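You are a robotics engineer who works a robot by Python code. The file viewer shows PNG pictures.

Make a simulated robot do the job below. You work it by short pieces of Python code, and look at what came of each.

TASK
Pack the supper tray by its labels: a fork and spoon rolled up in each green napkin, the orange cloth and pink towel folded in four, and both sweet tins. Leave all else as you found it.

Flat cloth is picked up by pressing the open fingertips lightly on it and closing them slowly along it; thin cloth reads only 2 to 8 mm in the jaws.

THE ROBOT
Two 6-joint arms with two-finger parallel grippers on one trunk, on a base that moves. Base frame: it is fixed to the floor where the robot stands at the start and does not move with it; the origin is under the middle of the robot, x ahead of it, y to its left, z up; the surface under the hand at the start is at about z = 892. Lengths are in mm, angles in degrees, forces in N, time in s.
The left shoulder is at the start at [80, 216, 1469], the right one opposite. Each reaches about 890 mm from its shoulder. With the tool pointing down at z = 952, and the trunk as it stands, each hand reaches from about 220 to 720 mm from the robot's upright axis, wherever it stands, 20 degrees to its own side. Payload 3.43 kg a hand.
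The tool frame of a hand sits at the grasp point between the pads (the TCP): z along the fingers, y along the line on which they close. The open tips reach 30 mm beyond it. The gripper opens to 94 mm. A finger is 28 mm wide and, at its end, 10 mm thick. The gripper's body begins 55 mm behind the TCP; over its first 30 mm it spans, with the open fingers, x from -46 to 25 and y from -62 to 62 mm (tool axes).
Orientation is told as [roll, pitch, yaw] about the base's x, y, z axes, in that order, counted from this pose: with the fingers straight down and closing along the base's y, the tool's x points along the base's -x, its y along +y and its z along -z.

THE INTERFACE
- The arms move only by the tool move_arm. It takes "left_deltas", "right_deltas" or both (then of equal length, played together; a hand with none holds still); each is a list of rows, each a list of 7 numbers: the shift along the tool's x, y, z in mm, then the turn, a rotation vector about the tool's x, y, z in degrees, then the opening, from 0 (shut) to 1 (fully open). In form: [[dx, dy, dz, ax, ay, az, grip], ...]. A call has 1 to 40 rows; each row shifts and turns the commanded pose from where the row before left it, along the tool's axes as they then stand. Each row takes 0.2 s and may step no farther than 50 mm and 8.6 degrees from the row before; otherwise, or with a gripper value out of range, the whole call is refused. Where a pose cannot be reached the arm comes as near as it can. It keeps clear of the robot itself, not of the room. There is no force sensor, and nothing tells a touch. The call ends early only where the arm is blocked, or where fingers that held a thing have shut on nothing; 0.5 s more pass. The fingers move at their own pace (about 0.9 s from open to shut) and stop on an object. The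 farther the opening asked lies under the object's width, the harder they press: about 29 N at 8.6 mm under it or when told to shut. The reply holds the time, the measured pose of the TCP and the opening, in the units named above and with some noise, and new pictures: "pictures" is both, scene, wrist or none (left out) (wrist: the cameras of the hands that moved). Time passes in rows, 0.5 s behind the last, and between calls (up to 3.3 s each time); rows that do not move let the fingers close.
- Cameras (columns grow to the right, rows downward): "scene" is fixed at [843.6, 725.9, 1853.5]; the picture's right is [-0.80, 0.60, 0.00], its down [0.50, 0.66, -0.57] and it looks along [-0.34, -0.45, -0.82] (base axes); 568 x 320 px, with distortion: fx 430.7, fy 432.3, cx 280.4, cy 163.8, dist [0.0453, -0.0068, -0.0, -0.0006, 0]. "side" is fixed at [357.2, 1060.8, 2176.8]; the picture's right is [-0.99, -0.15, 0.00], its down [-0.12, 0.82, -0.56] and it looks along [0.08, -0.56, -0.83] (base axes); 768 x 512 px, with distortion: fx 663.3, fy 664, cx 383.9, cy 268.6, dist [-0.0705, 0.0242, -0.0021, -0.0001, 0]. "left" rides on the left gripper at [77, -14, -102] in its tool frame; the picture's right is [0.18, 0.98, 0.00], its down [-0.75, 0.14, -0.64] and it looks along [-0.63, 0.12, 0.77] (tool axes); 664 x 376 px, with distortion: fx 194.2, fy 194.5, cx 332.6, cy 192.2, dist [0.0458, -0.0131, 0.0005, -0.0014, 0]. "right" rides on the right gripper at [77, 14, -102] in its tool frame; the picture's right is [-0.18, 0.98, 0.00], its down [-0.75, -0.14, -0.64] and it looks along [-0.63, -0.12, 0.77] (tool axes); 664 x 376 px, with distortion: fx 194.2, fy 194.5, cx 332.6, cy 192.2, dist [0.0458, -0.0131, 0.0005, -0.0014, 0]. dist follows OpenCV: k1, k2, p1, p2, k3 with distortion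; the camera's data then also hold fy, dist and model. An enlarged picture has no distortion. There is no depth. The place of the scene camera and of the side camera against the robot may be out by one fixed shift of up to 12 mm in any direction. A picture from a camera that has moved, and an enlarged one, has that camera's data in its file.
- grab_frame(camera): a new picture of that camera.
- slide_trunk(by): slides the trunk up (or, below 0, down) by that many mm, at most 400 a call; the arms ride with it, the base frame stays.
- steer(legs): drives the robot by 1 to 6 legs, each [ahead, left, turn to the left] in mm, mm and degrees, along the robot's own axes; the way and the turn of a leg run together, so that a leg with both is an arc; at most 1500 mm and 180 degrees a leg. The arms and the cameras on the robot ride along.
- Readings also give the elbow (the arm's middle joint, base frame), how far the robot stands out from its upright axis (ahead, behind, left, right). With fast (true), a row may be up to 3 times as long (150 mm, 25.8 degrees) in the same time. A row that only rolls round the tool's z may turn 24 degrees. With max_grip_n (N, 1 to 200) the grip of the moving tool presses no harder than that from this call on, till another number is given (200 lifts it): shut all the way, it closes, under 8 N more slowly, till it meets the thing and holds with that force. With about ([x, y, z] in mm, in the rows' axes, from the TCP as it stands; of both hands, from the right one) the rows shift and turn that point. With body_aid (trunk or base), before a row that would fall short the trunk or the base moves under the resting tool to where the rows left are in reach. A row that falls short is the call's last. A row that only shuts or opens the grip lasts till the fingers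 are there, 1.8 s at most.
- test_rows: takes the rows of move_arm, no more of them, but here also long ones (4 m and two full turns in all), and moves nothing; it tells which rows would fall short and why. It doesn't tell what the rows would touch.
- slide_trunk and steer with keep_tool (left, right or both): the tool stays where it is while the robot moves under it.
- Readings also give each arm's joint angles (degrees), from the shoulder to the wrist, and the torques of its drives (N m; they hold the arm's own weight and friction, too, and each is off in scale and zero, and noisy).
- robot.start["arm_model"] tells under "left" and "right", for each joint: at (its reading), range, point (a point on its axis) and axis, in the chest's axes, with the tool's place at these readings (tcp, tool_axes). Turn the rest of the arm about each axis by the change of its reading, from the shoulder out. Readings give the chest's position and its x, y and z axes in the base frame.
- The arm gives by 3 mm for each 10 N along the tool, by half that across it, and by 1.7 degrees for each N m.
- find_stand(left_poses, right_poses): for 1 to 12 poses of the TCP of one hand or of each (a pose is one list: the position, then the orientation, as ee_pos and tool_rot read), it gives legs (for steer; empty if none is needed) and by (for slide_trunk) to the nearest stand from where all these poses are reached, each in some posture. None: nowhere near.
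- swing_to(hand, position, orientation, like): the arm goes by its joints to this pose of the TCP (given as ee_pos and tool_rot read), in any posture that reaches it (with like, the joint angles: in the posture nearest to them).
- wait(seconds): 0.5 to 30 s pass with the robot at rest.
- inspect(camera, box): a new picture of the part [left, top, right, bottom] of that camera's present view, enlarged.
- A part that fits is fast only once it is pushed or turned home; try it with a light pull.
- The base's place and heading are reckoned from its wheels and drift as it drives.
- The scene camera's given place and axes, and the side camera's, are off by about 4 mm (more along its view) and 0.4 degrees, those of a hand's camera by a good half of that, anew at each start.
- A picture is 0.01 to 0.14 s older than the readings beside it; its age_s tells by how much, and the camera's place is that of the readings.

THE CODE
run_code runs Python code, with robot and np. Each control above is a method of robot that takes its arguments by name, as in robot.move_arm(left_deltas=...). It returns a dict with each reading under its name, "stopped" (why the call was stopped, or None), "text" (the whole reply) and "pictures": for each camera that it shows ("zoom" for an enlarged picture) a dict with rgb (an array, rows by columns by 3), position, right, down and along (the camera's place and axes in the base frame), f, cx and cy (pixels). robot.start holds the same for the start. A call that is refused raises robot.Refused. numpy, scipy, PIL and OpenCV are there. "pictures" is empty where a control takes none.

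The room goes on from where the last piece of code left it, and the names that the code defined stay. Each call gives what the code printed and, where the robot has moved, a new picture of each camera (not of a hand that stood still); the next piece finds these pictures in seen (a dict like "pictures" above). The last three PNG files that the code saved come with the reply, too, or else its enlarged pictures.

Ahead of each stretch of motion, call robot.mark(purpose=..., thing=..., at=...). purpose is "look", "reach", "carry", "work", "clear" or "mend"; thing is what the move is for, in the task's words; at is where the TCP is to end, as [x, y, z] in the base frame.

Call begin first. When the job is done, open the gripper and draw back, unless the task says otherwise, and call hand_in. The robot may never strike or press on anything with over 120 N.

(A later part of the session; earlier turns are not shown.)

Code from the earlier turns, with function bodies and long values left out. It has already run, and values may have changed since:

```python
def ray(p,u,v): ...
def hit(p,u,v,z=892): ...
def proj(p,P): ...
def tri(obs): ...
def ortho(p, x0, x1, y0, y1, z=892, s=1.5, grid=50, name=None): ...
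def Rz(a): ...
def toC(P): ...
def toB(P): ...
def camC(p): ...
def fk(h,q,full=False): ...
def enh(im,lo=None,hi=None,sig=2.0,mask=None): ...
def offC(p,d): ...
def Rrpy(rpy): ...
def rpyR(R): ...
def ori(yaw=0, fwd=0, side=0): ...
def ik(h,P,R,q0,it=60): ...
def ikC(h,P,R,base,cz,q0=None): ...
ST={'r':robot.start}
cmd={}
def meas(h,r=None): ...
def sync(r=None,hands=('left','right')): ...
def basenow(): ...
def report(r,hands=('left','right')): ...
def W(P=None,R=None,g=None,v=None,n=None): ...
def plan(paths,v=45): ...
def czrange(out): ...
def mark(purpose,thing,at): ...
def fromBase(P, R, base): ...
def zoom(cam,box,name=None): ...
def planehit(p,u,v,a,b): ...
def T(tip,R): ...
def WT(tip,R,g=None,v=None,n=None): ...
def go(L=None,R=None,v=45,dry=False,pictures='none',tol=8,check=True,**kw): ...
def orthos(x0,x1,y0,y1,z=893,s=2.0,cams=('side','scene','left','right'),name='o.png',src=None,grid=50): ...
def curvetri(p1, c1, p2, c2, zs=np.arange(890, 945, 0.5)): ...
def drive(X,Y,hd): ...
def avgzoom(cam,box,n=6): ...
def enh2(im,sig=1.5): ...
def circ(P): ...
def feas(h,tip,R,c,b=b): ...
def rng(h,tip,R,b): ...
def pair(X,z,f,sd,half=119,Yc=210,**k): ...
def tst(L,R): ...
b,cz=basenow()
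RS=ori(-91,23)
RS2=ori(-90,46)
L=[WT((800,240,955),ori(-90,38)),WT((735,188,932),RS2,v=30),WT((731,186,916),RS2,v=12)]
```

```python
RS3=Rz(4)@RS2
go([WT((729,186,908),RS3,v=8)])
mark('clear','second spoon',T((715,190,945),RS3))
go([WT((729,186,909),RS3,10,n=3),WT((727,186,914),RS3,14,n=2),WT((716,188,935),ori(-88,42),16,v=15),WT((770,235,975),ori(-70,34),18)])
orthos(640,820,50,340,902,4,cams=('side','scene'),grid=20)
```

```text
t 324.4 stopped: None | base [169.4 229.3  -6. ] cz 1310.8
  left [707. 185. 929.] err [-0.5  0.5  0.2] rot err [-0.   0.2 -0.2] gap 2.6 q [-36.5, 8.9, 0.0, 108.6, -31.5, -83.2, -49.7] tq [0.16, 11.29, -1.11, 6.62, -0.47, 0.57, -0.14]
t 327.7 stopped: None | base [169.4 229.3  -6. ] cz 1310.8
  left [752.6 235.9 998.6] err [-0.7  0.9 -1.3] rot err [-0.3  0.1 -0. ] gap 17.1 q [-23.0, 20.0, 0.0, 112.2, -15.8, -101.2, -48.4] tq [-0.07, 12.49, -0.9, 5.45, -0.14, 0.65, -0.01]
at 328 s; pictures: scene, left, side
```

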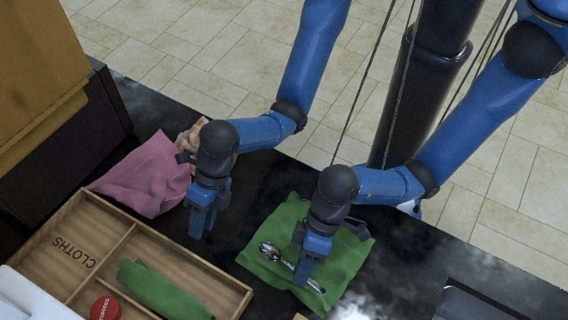

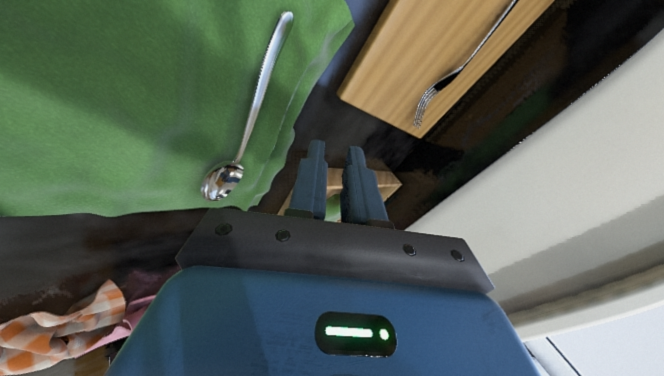

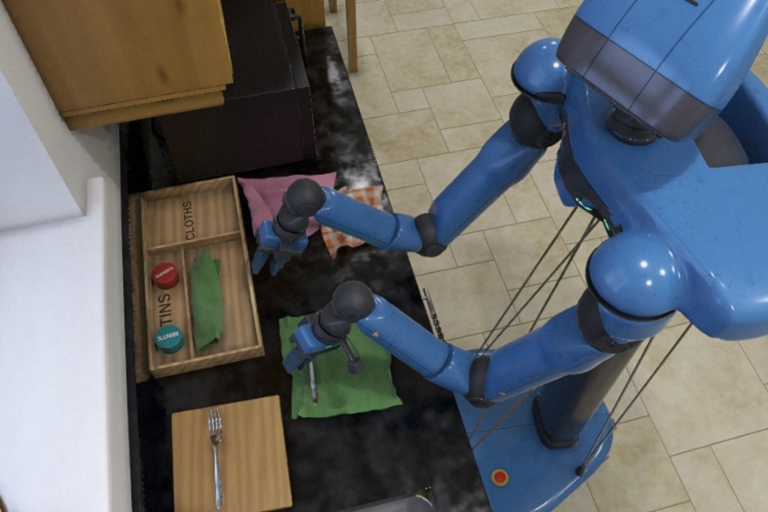

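```python
for f in (4,6,8,10,12): print(f,rng('left',(951,357,906),ori(87,f),b),rng('left',(948,357,930),ori(87,f),b))
RF=ori(87,9)
mark('reach','second fork',T((951,357,906),RF))
L=[WT((860,300,975),ori(10,22),20),WT((944,355,945),RF,20),WT((947,357,926),RF,20,v=20)]
print(tst(L,None))
go(L)
orthos(905,995,300,410,912,8,cams=('side','left'),grid=10,name='of.png')
orthos(640,820,50,340,902,4,cams=('side','scene'),grid=20)
```

```text
4 (1160, 1280) (1160, 1320)
6 (1160, 1320) (1160, 1350)
8 (1160, 1340) (1160, 1370)
10 (1160, 1360) (1160, 1400)
12 (1160, 1380) (1160, 1410)
every row is in reach
t 332.5 stopped: None | base [169.4 229.3  -6. ] cz 1310.8
  left [940.9 357.1 954.7] err [-1.4  0.1 -0.9] rot err [ 0.  -0.2 -0.1] gap 20.2 q [-1.3, 56.5, 0.0, 42.9, -1.1, -90.3, 94.2] tq [-0.39, 20.72, -0.85, 6.51, 0.0, 0.1, -0.1]
at 333 s; pictures: scene, left, side, of.png
```

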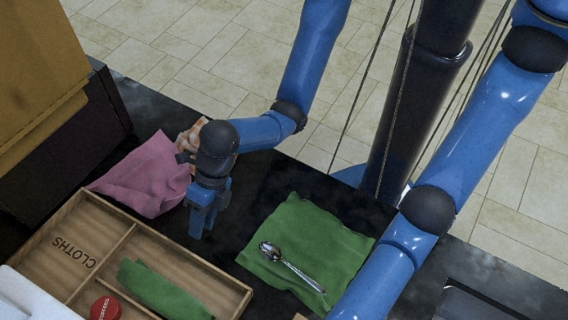

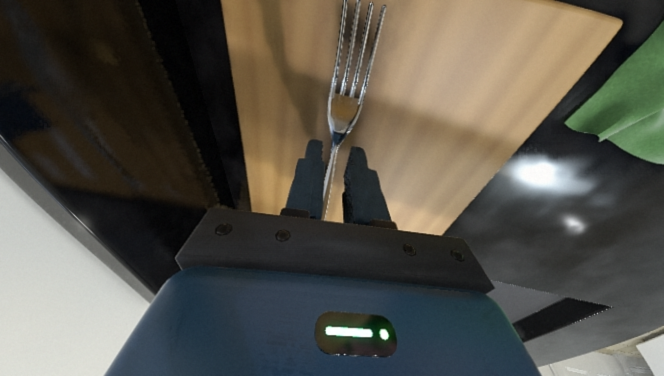

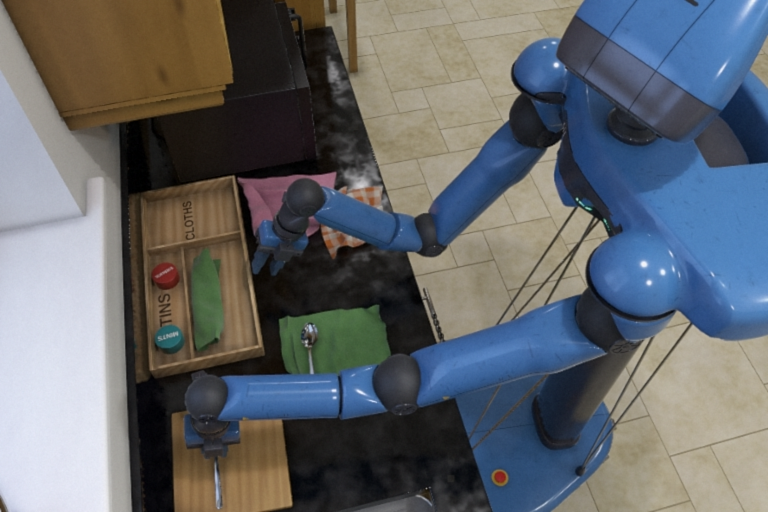

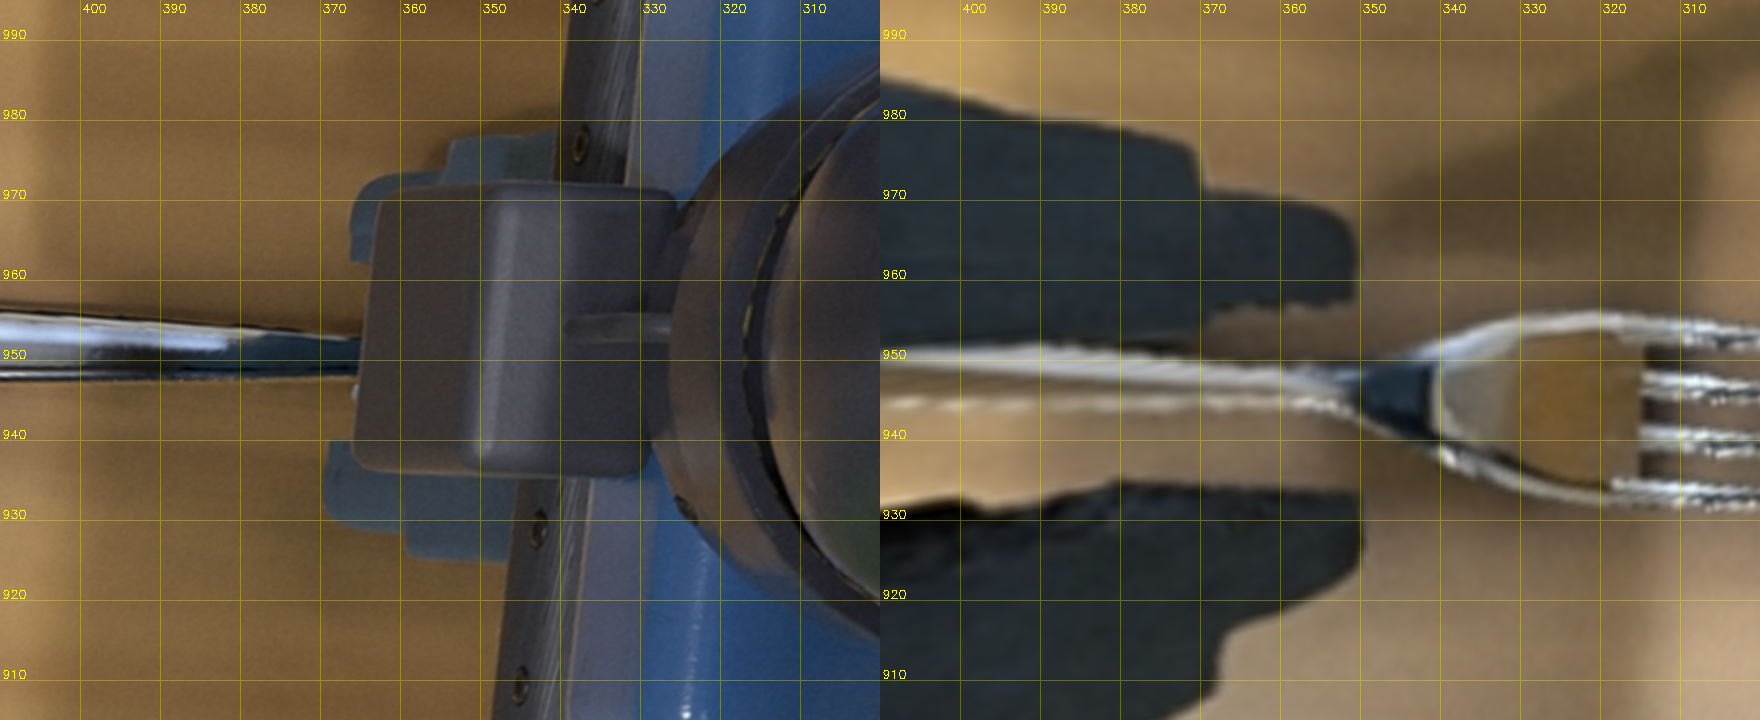

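```python
go([WT((948,364,914),RF,18,v=10),WT((948.5,365,906),RF,18,v=8)])
go([W(g=0,n=1)],max_grip_n=12)
if ST['r']['left_finger_gap']>2.2:
    mark('carry','second fork',(695,200,930))
    go([WT((945,363,930),RF,v=18),WT((915,345,962),RF,v=30)])
zoom('left',[230,0,450,230],'zl.png')
orthos(640,820,50,340,902,4,cams=('side','scene'),grid=20,name='on.png')
```

```text
t 333.7 stopped: None | base [169.4 229.2  -6. ] cz 1310.9
  left [942.3 364.8 936.9] err [-1.5 -0.2  1.3] rot err [-0.1 -0.3 -0.1] gap 17.0 q [-0.6, 56.6, 0.0, 39.3, -1.0, -86.8, 93.5] tq [0.73, 19.56, -1.31, 4.98, 0.02, 0.03, -0.11]
t 334.9 stopped: None | base [169.4 229.3  -6. ] cz 1310.8
  left [942.7 364.8 936.2] err [-1.1 -0.2  0.6] rot err [-0.3 -0.2 -0.1] gap 6.6 q [-0.6, 56.7, 0.0, 39.2, -0.8, -86.7, 93.5] tq [0.2, 20.31, -1.06, 5.12, 0.23, 0.19, -0.11]
t 336.2 stopped: None | base [169.4 229.2  -6. ] cz 1310.8
  left [908.8 345.3 990.6] err [-1.5  0.3 -1. ] rot err [-0.2 -0.3 -0.1] gap 6.6 q [-2.8, 50.5, 0.0, 61.3, -1.2, -102.7, 95.3] tq [-0.46, 21.14, -1.35, 6.33, 0.17, 0.05, -0.05]
at 336 s; pictures: scene, left, side, zl.png
```

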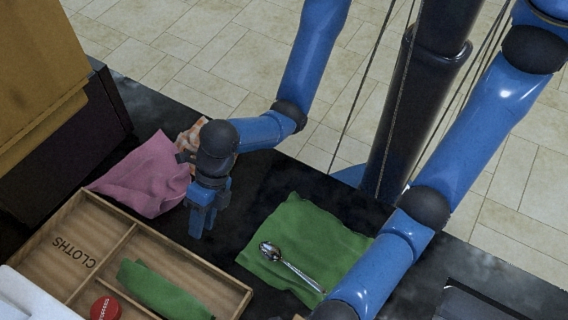

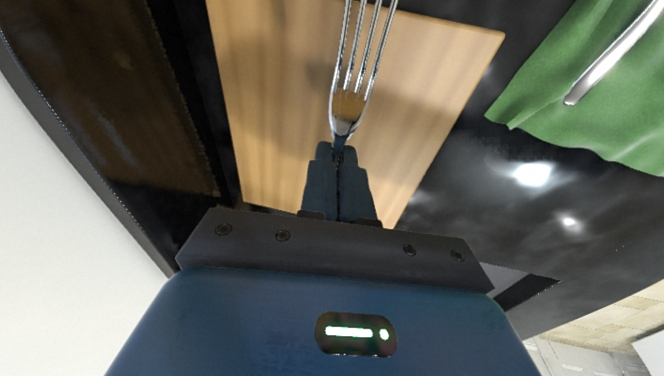

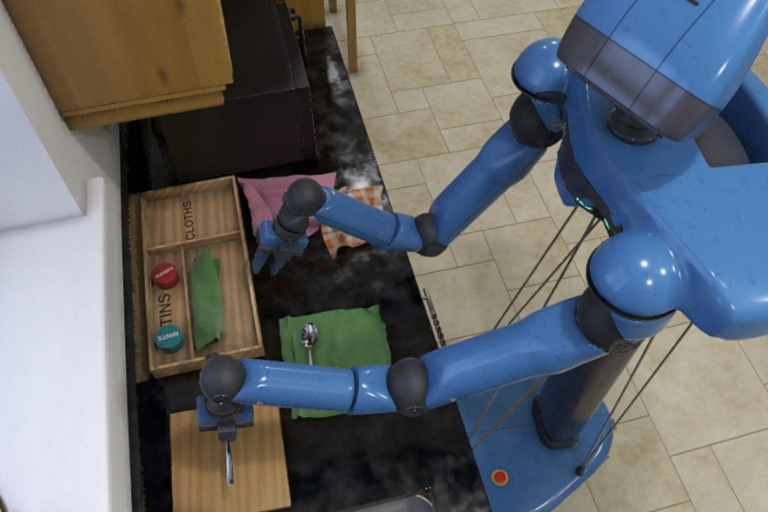

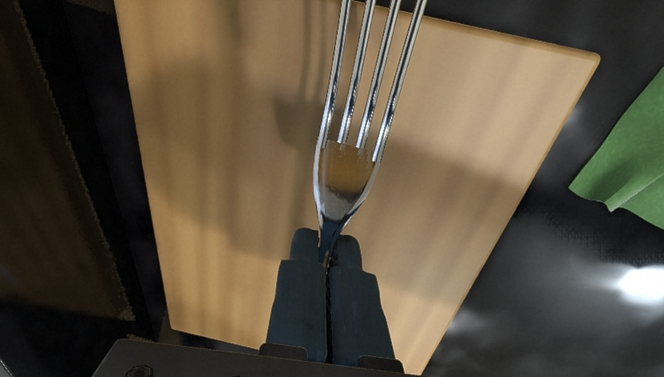

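View /workdir/runs/start0/on.png

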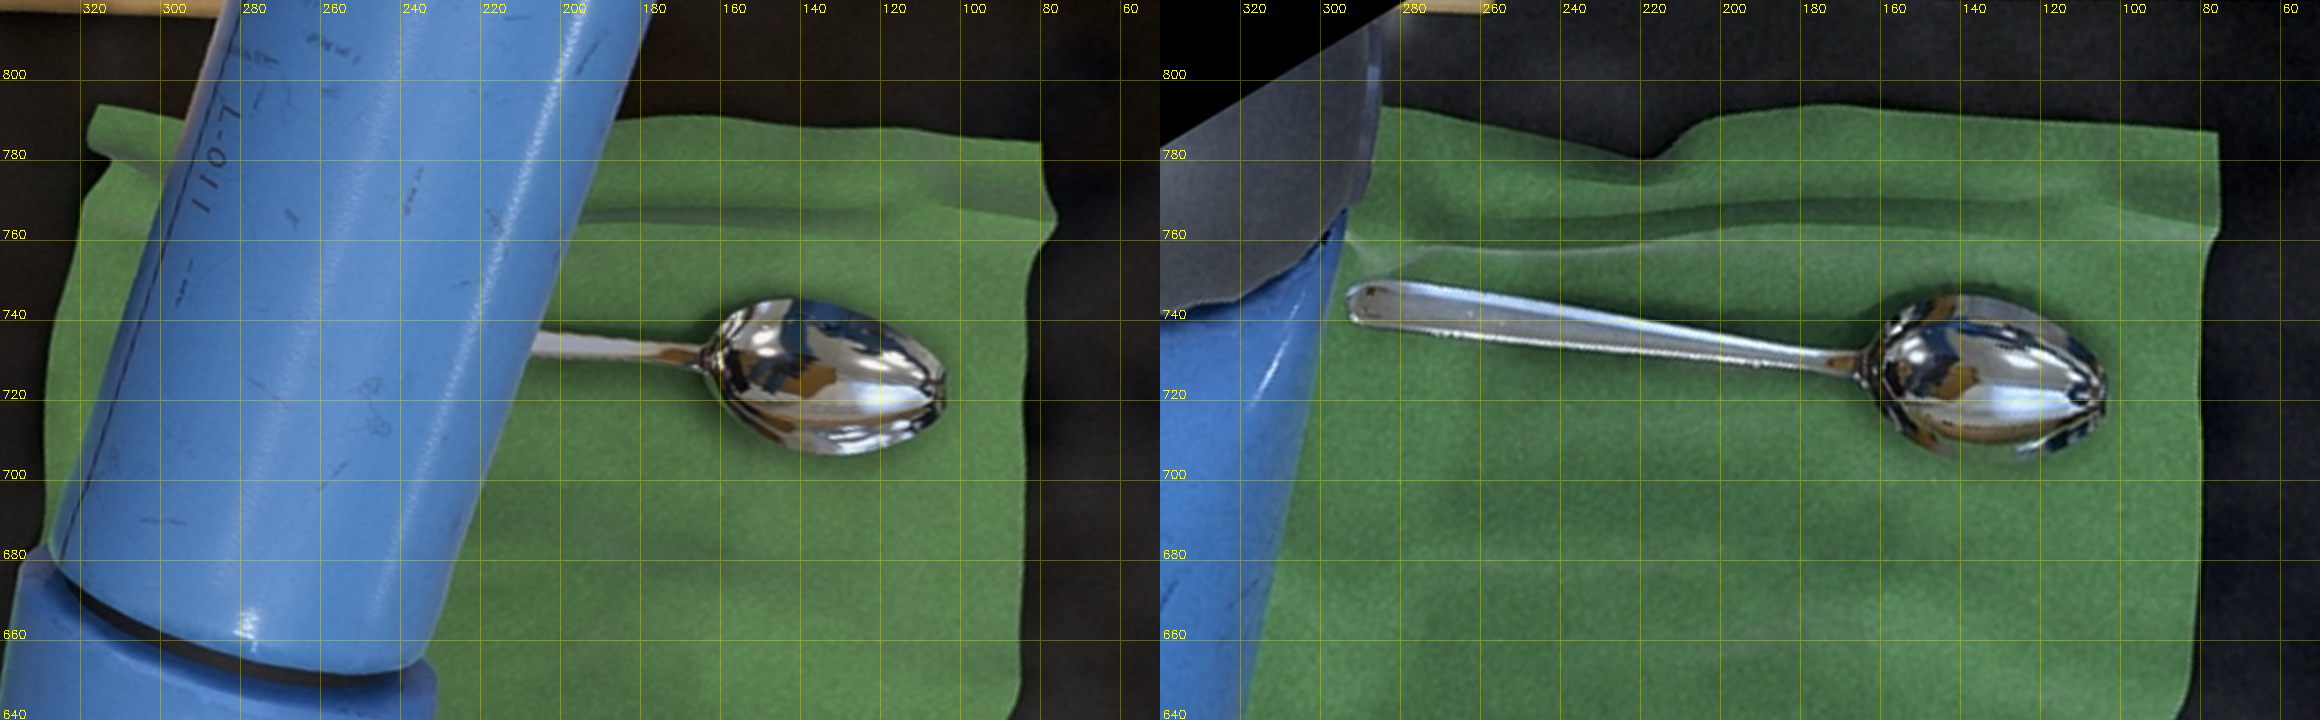

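```python
r=robot.slide_trunk(by=1440-basenow()[1]);sync(r);report(r);cmd['left'][2]=0;cmd['right'][2]=30/94
RF2=ori(-95,2)
L=[WT((810,275,1020),ori(0,14)),WT((712,205,945),RF2),WT((707,201,915),RF2,v=18)]
R=[WT((785,10,1050),ori(90,20)),WT((775,15,1000),ori(90,14)),WT((775,15,990),ori(90,12))]
print(tst(L,R))
go(L,R)
orthos(660,800,70,330,912,4,cams=('side','scene','left','right'),grid=20,name='on.png')
```

```text
t 338.3 stopped: None | base [169.4 229.2  -6. ] cz 1438.2
  left [ 909.1  345.5 1119.2] err [0. 0. 0.] rot err [0. 0. 0.] gap 6.6 q [-2.7, 50.7, 0.0, 61.4, -1.2, -102.9, 95.3] tq [0.2, 21.15, -0.91, 6.1, 0.12, 0.2, -0.09]
  right [ 778.2   -0.4 1140.7] err [0. 0. 0.] rot err [0. 0. 0.] gap 29.9 q [-4.5, 26.9, 0.0, 106.1, 0.9, -104.6, -91.2] tq [0.31, 16.78, -0.27, 6.59, -0.02, 0.43, 0.0]
every row is in reach
t 343.8 stopped: None | base [169.4 229.3  -6. ] cz 1438.3
  left [705.6 201.1 945.8] err [-0.3  0.1  0.8] rot err [ 0.2  0.1 -0. ] gap 6.6 q [-23.2, 22.3, 0.0, 80.5, -1.2, -101.1, -65.9] tq [-0.02, 14.08, -0.99, 6.56, 0.07, -0.04, -0.05]
  right [ 768.7   14.9 1020.2] err [-0.1 -0.1  0.9] rot err [-0.2  0.1 -0. ] gap 29.9 q [-6.6, 26.3, 0.0, 87.0, -0.3, -101.3, -89.6] tq [0.22, 16.78, -0.11, 7.22, -0.07, 0.2, 0.01]
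at 344 s; pictures: scene, right, left, side
```

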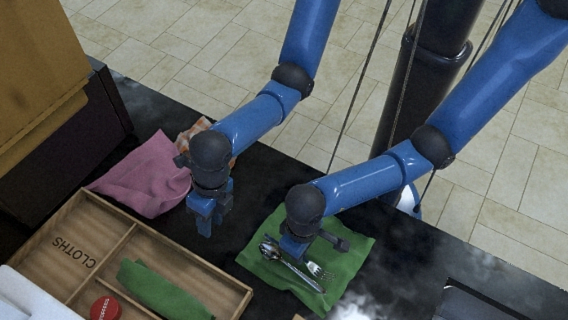

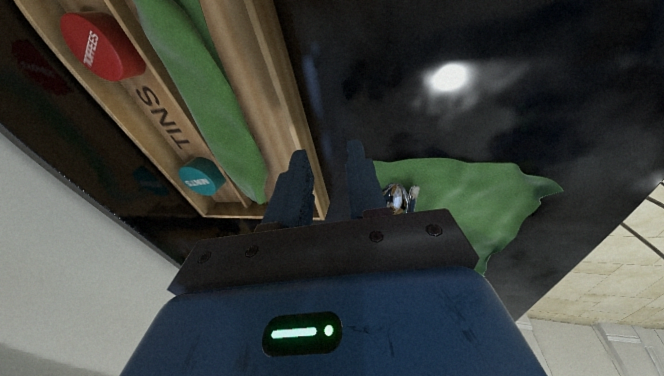

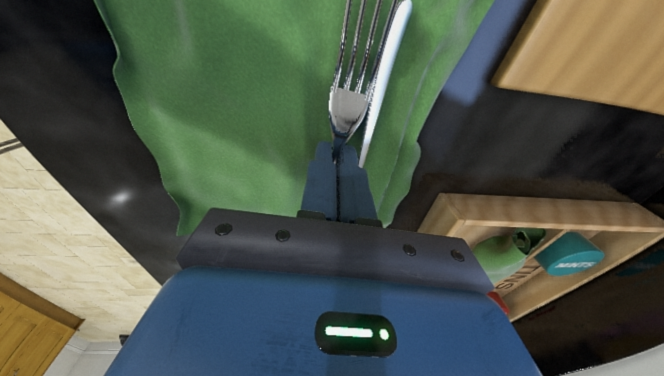

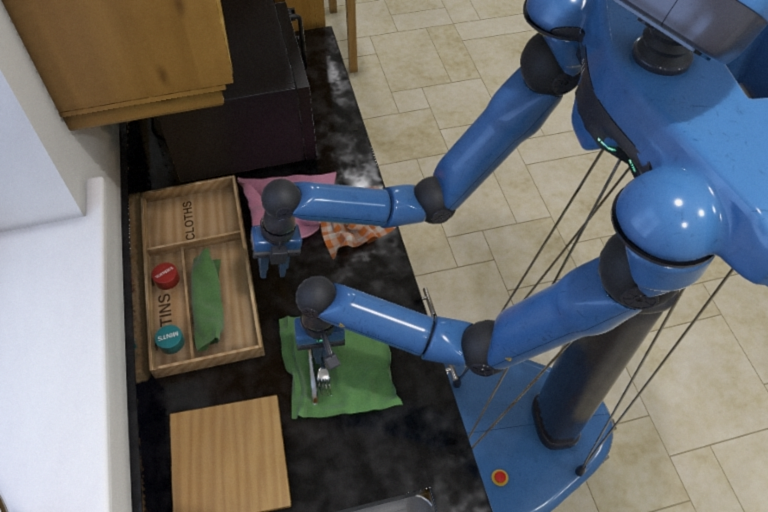

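View /workdir/runs/start0/on.png

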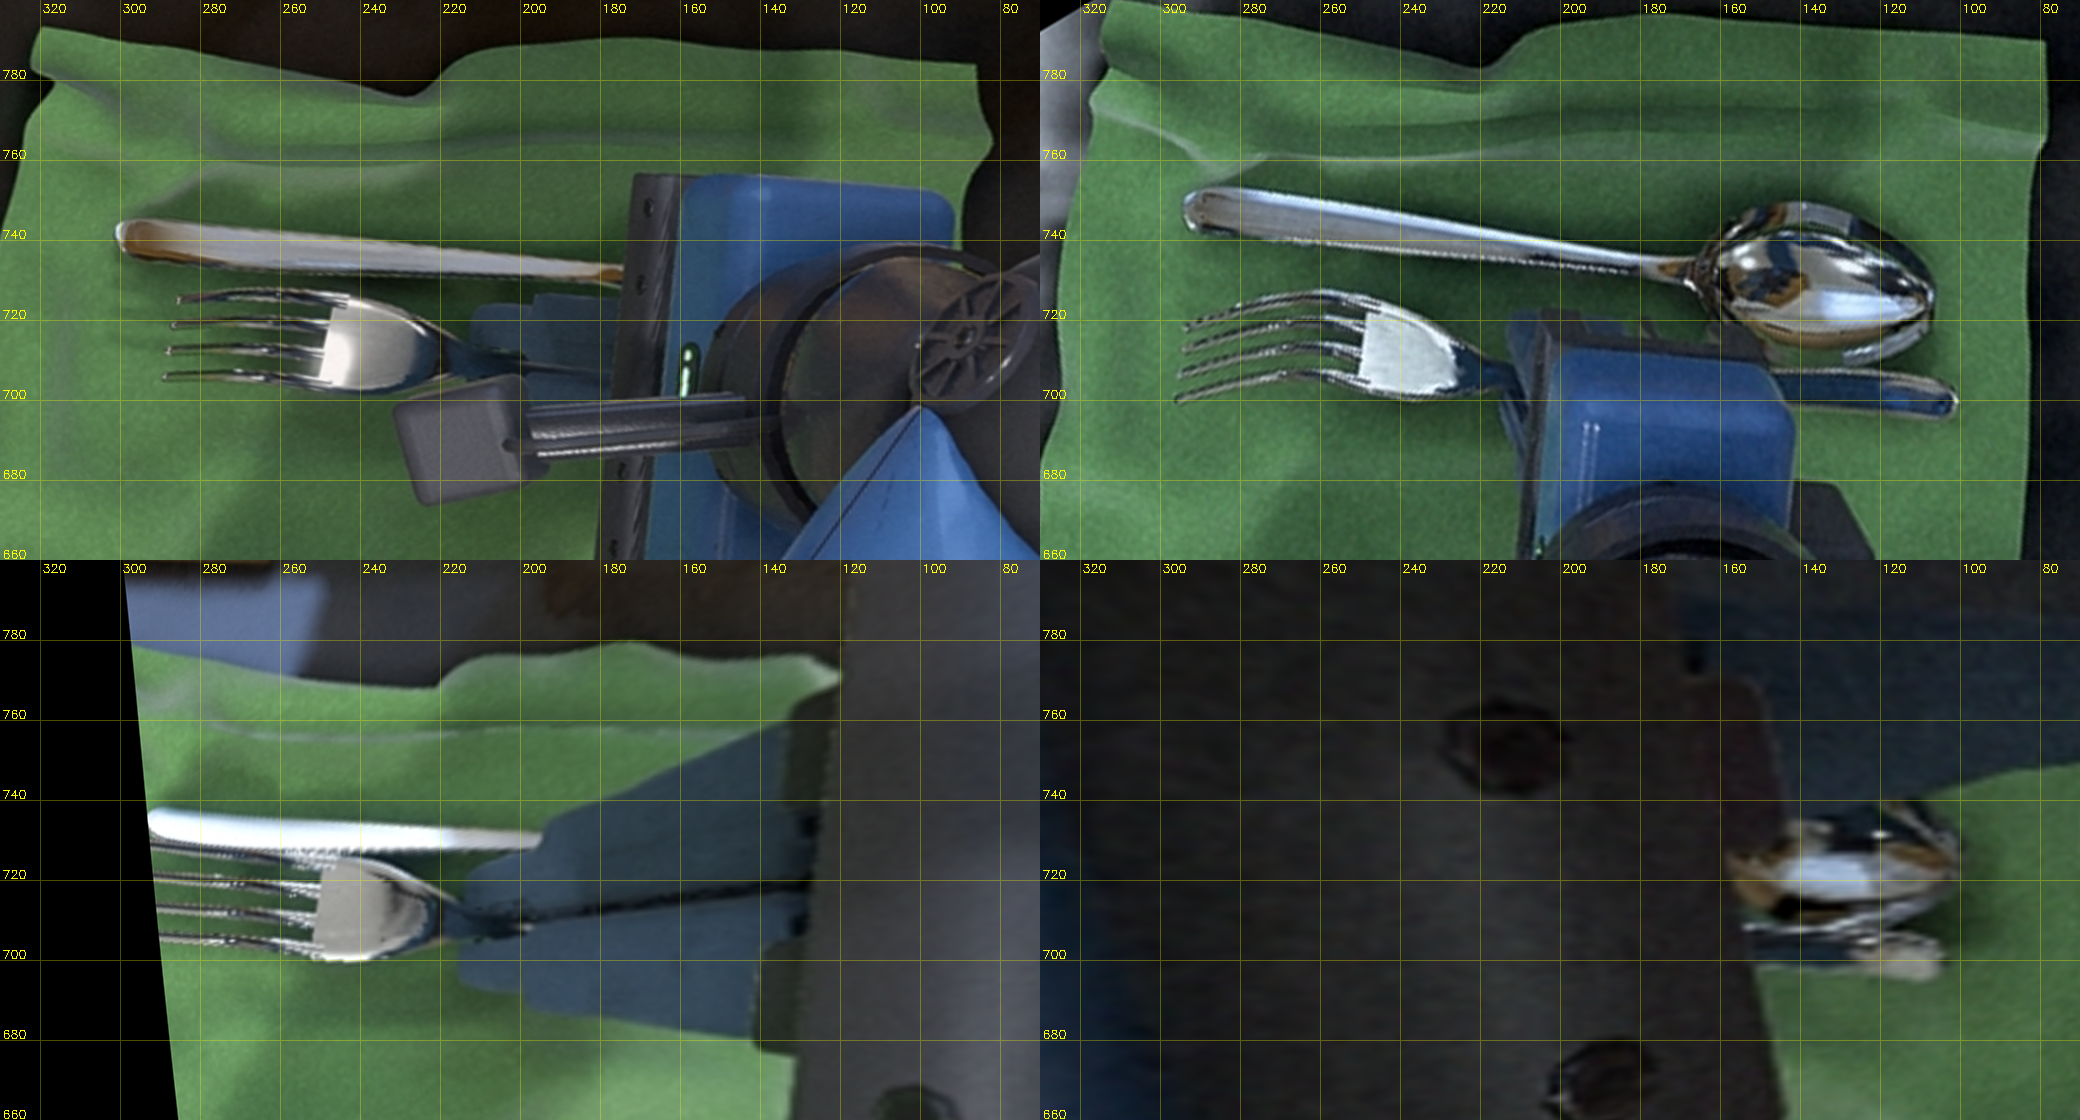

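```python
RF3=ori(-93,1)
go([WT((693,201,908),RF3,v=12),WT((691.5,201,898.8),RF3,v=7)])
RP=ori(-96,0)
mark('mend','second spoon',T((729,186,900),RP))
go([W(g=16,n=1),WT((692,201,922),RF3,16,v=15),WT((712,192,930),RP,16,v=20),WT((729,186,922),RP,16,v=15)])
orthos(670,770,130,260,906,7,cams=('side','scene','left'),grid=10,name='on.png')
```

```text
t 345.0 stopped: None | base [169.4 229.3  -6. ] cz 1438.3
  left [690.6 201.  930.3] err [-0.4  0.   1.5] rot err [ 0.1 -0.  -0.1] gap 6.6 q [-23.9, 20.4, 0.0, 80.6, -0.7, -100.2, -63.3] tq [0.84, 13.37, -0.99, 6.56, 0.06, -0.13, -0.07]
t 347.3 stopped: None | base [169.4 229.3  -6. ] cz 1438.3
  left [728.5 186.  953. ] err [-0.5  0.   1. ] rot err [0.1 0.2 0.1] gap 16.5 q [-23.0, 28.2, 0.0, 72.4, 0.0, -100.7, -66.9] tq [0.22, 15.61, -0.96, 5.75, 0.03, 0.0, -0.05]
at 347 s; pictures: scene, left, side
```

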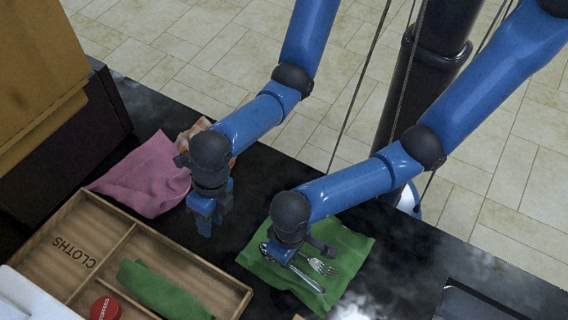

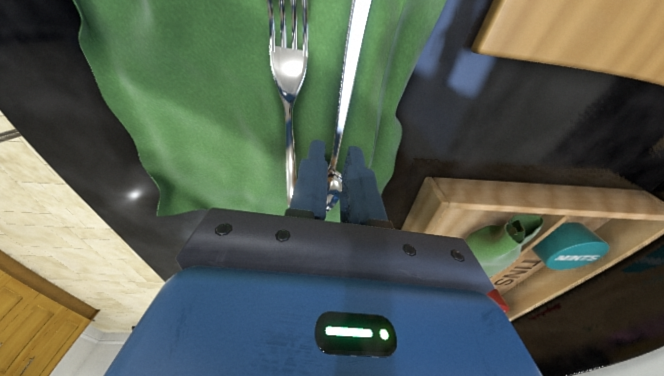

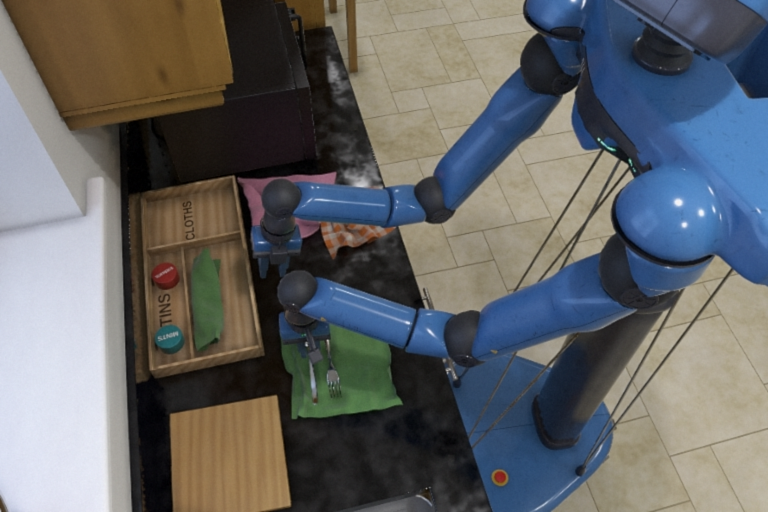

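View /workdir/runs/start0/on.png

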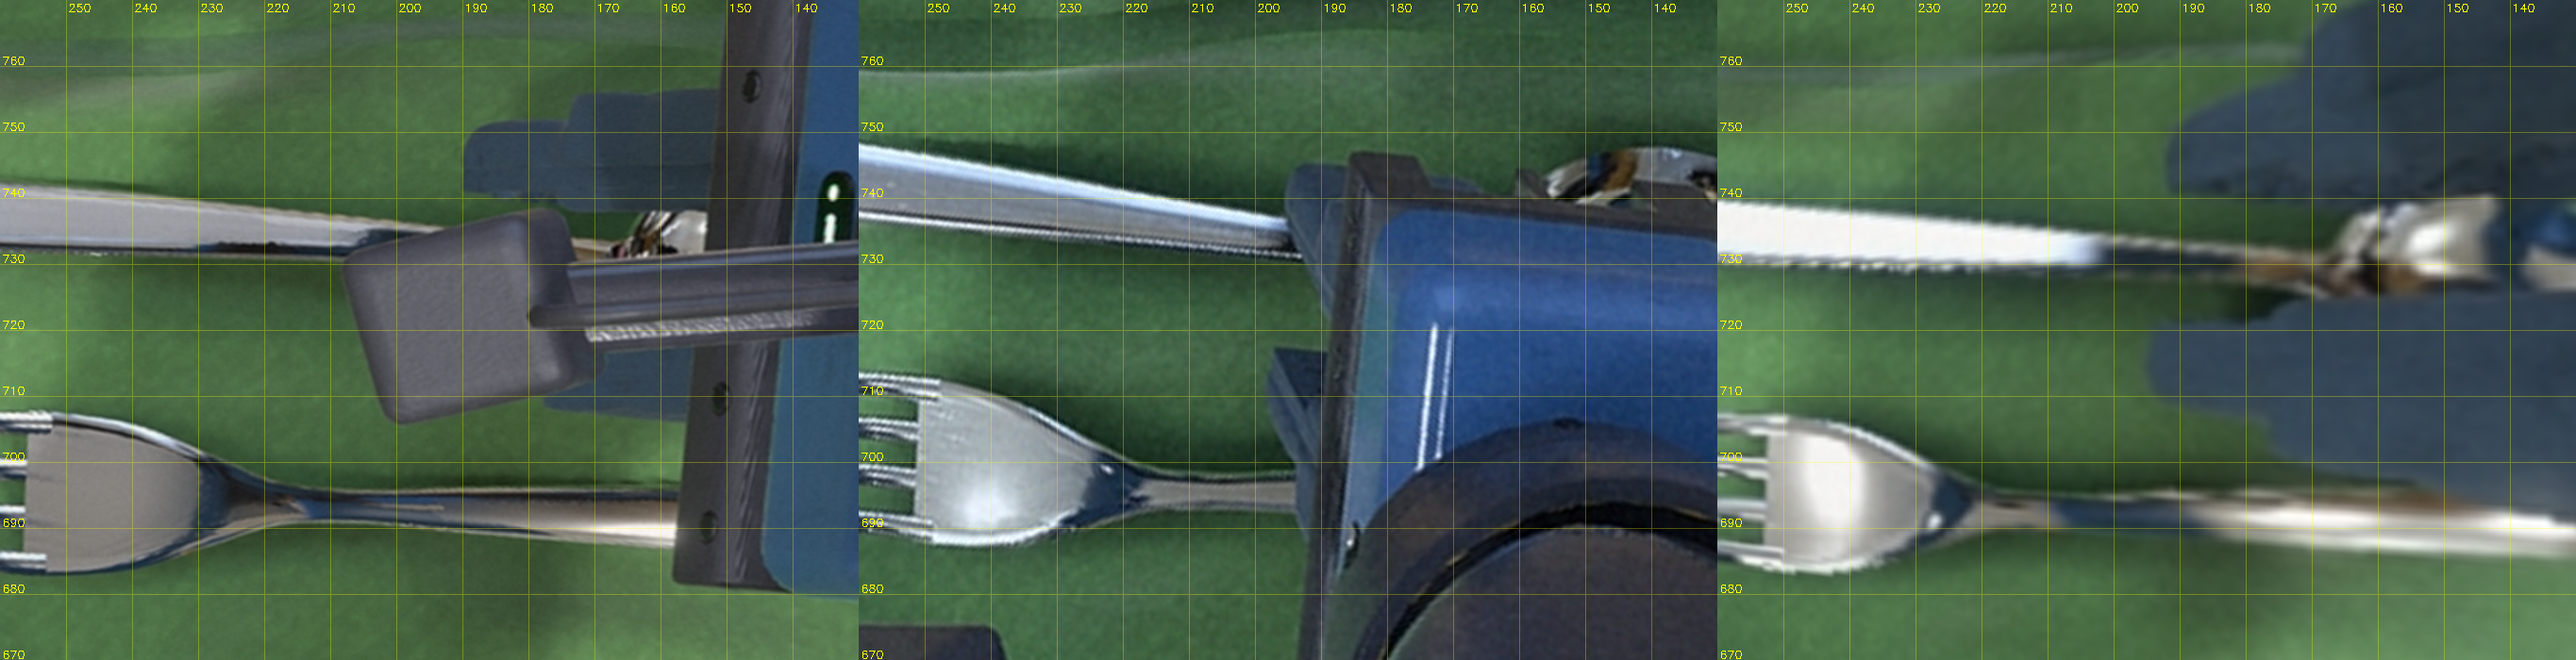

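```python
go([WT((730.5,186,900),RP,16,v=12),W(g=0,n=1)],max_grip_n=10)
RP2=ori(-92.5,0)
go([WT((729,186,904),RP,v=5),WT((718,186,904),RP2,v=7),WT((715,186,900.5),RP2,v=4)])
mark('reach','second green napkin',T((778,310,892),ori(-92)))
go([W(g=15,n=1),WT((715,186,928),RP2,15,v=18),WT((770,300,935),ori(-92),26),WT((778,310,918),ori(-92),26,v=20)],
   [W(n=1),WT((775,30,975),ori(89,8),28),WT((770,80,935),ori(88),28),WT((770,88,918),ori(88),28,v=20)])
orthos(660,810,50,350,898,3.6,cams=('side','scene','left','right'),grid=20,name='on.png')
zoom('left',[250,60,450,230],'zl.png');zoom('right',[230,80,430,230],'zr.png')
```

```text
t 349.7 stopped: None | base [169.4 229.3  -6. ] cz 1438.3
  left [730.5 185.9 930.6] err [ 0.  -0.1  0.6] rot err [0.1 0.1 0.1] gap 6.1 q [-22.9, 28.5, 0.0, 67.9, 0.0, -96.5, -67.0] tq [0.1, 15.67, -0.82, 6.31, 0.09, -0.06, -0.1]
t 351.2 stopped: None | base [169.4 229.3  -6. ] cz 1438.3
  left [715.1 185.8 931.6] err [ 0.1 -0.2  1.1] rot err [0.1 0.1 0.2] gap 6.1 q [-23.8, 25.9, 0.0, 72.2, 0.0, -98.2, -62.5] tq [0.27, 14.94, -1.08, 6.49, 0.07, -0.19, -0.08]
t 353.9 stopped: None | base [169.4 229.2  -6. ] cz 1438.3
  left [777.3 310.1 948.7] err [-0.7  0.1  0.7] rot err [0.3 0.3 0. ] gap 26.1 q [-8.5, 28.2, 0.0, 71.6, -0.3, -100.1, -77.5] tq [-0.43, 15.23, -0.99, 5.94, -0.03, 0.0, -0.03]
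  right [770.1  87.9 948.2] err [ 0.1 -0.1  0.2] rot err [0.  0.1 0. ] gap 26.9 q [-14.1, 33.2, 0.0, 63.1, 0.0, -96.3, -79.9] tq [0.45, 18.6, -0.09, 7.26, -0.01, -0.13, -0.01]
at 354 s; pictures: scene, right, left, side, zl.png, zr.png
```

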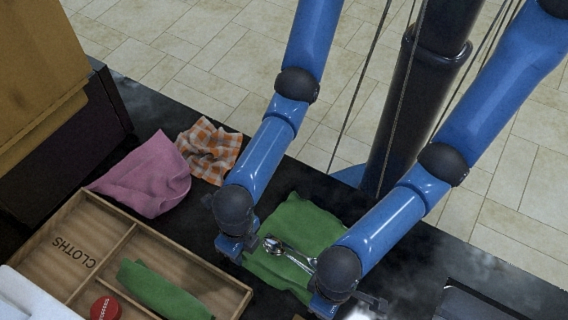

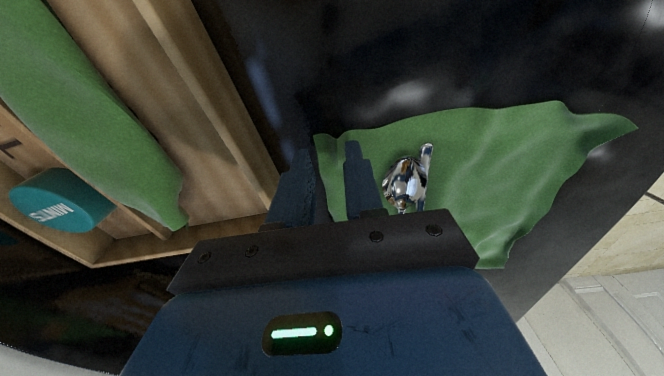

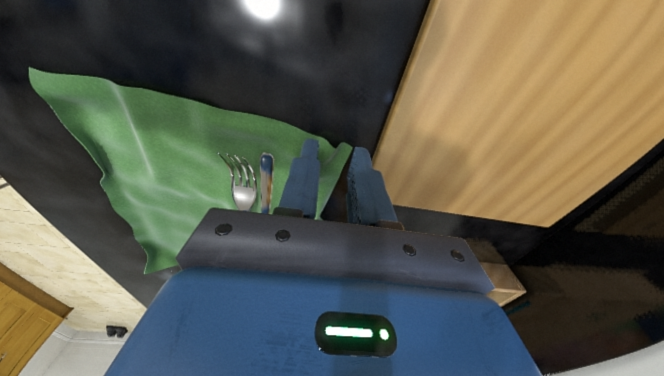

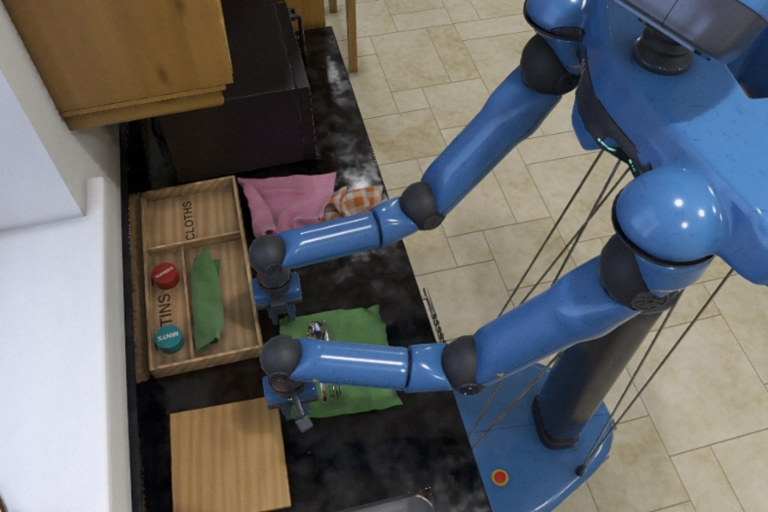

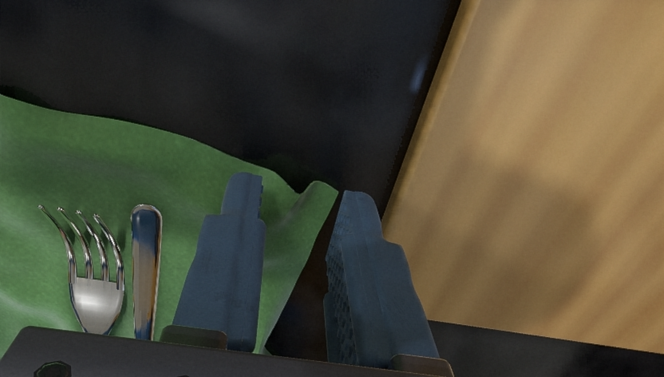

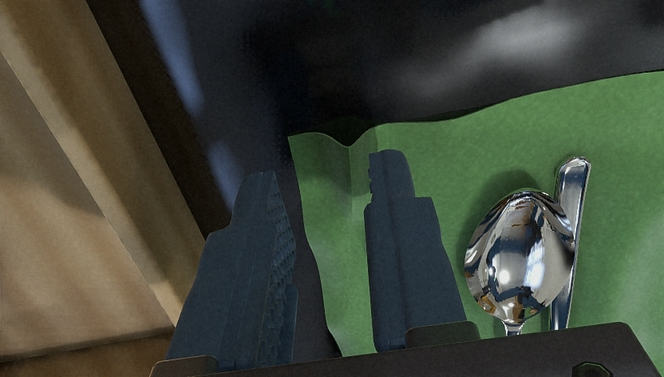

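View /workdir/runs/start0/on.png

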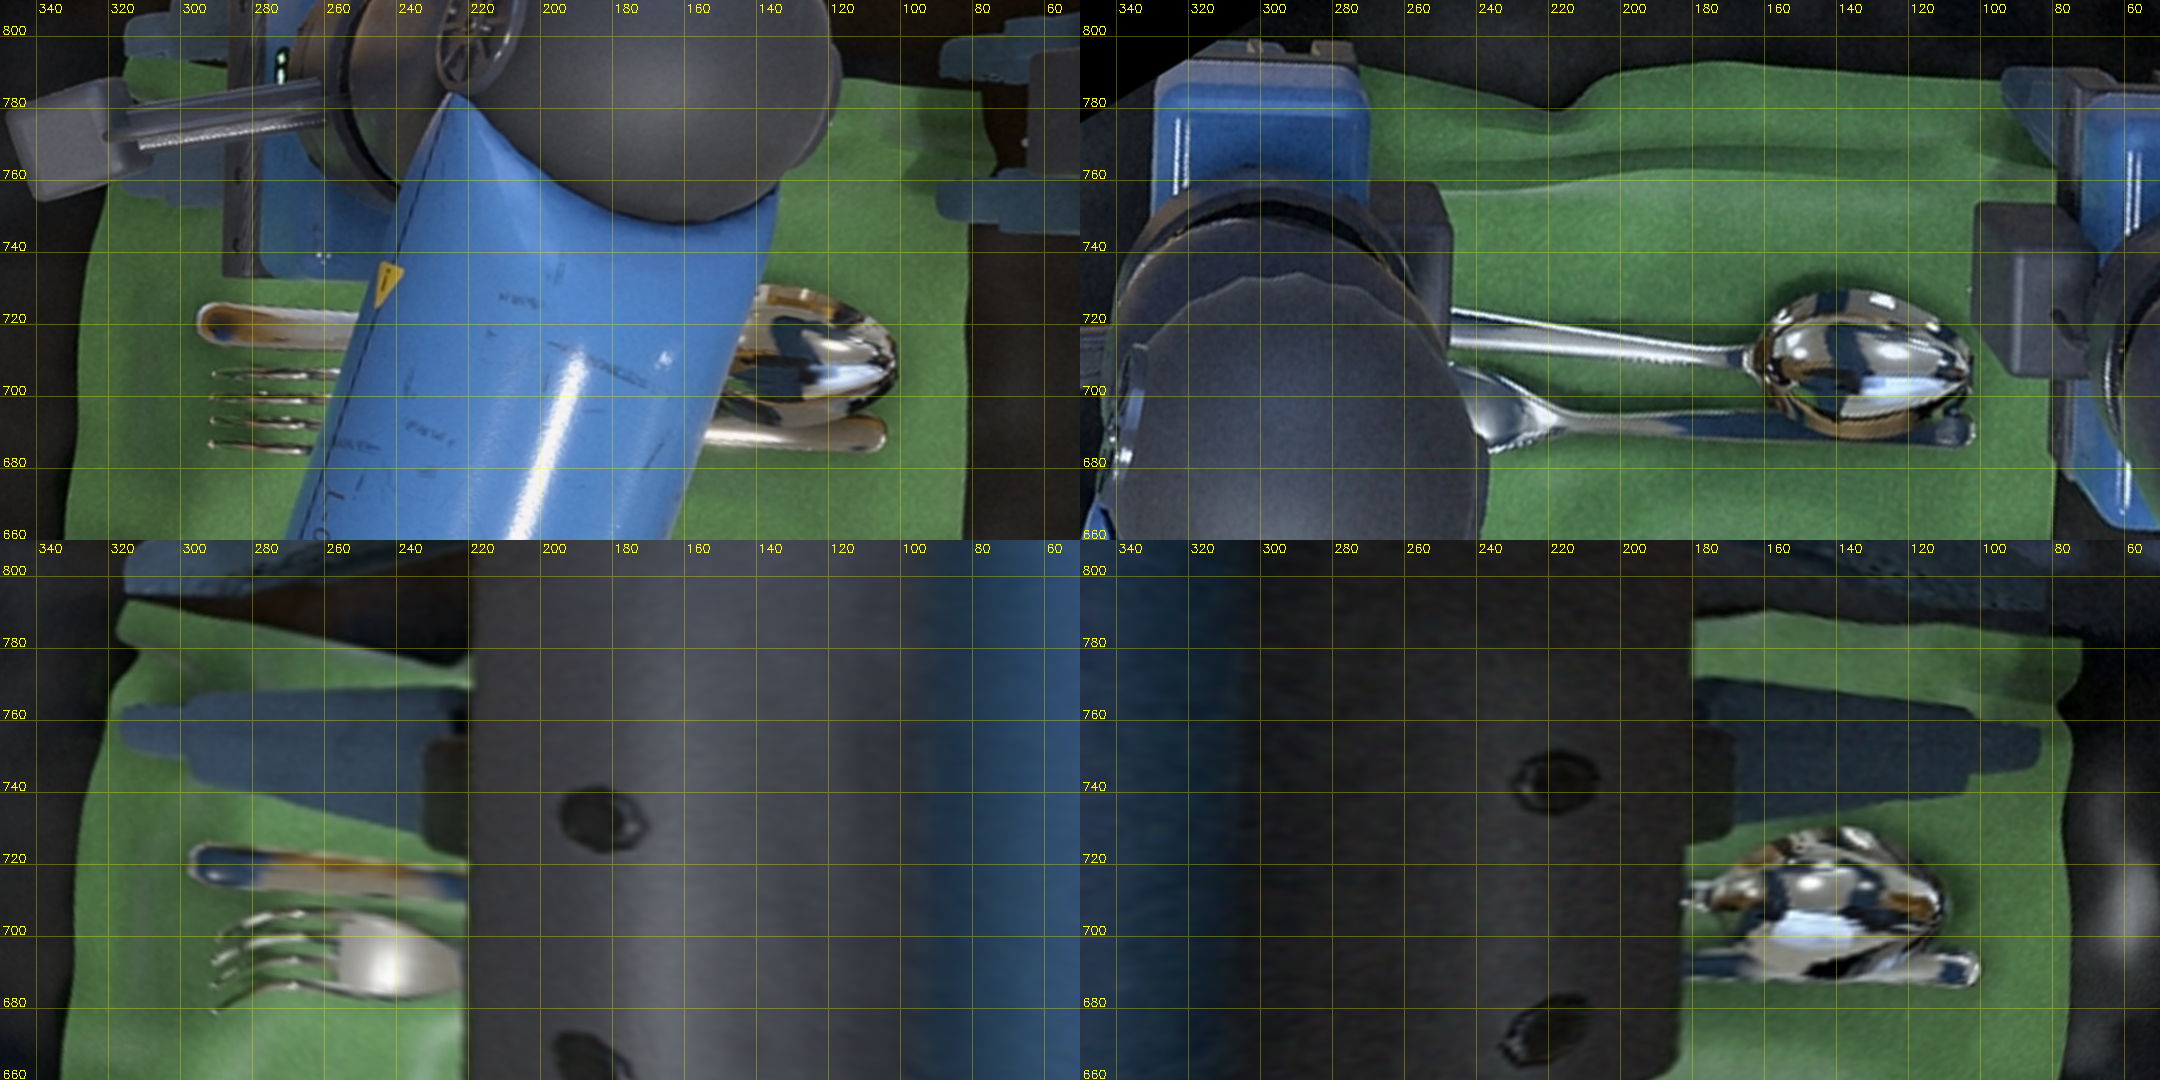

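```python
RLf=ori(-92);RRf=ori(88)
go([WT((782,306,903),RLf,24,v=12),WT((782,306,891.8),RLf,24,v=8)],[WT((771,87,903),RRf,25,v=12),WT((771,87,891.6),RRf,25,v=8)])
go([W(g=0,n=1)],[W(g=0,n=1)],max_grip_n=6)
print(ST['r']['left_finger_gap'],ST['r']['right_finger_gap'])
zoom('left',[250,90,420,230],'zl.png');zoom('right',[250,90,420,230],'zr.png')
```

```text
t 355.1 stopped: None | base [169.4 229.3  -6. ] cz 1438.4
  left [781.4 306.1 923.5] err [-0.6  0.1  1.7] rot err [0.1 0.1 0. ] gap 23.0 q [-8.7, 29.1, 0.0, 65.6, -0.1, -94.8, -77.3] tq [0.61, 14.67, -1.24, 5.82, 0.01, -0.07, -0.1]
  right [771.4  86.8 923.3] err [ 0.4 -0.2  1.7] rot err [ 0.1 -0.   0. ] gap 23.8 q [-13.9, 33.8, 0.0, 57.5, 0.1, -91.3, -80.1] tq [0.42, 17.76, -0.16, 6.74, -0.03, -0.1, -0.02]
t 357.1 stopped: None | base [169.4 229.3  -6. ] cz 1438.3
  left [781.2 305.8 923.8] err [-0.8 -0.2  2. ] rot err [-0.  -0.1 -0. ] gap 1.6 q [-8.7, 28.9, 0.0, 65.9, -0.1, -94.8, -77.2] tq [0.14, 14.45, -1.18, 4.64, 0.05, -0.01, -0.06]
  right [770.5  87.  923.4] err [-0.5  0.   1.8] rot err [ 0.1 -0.  -0.1] gap 0.0 q [-14.0, 33.6, 0.0, 57.9, 0.1, -91.5, -80.0] tq [0.32, 18.17, -0.3, 6.43, -0.04, -0.05, 0.02]
1.6 0.0
at 357 s; pictures: scene, right, left, side, zl.png, zr.png
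```

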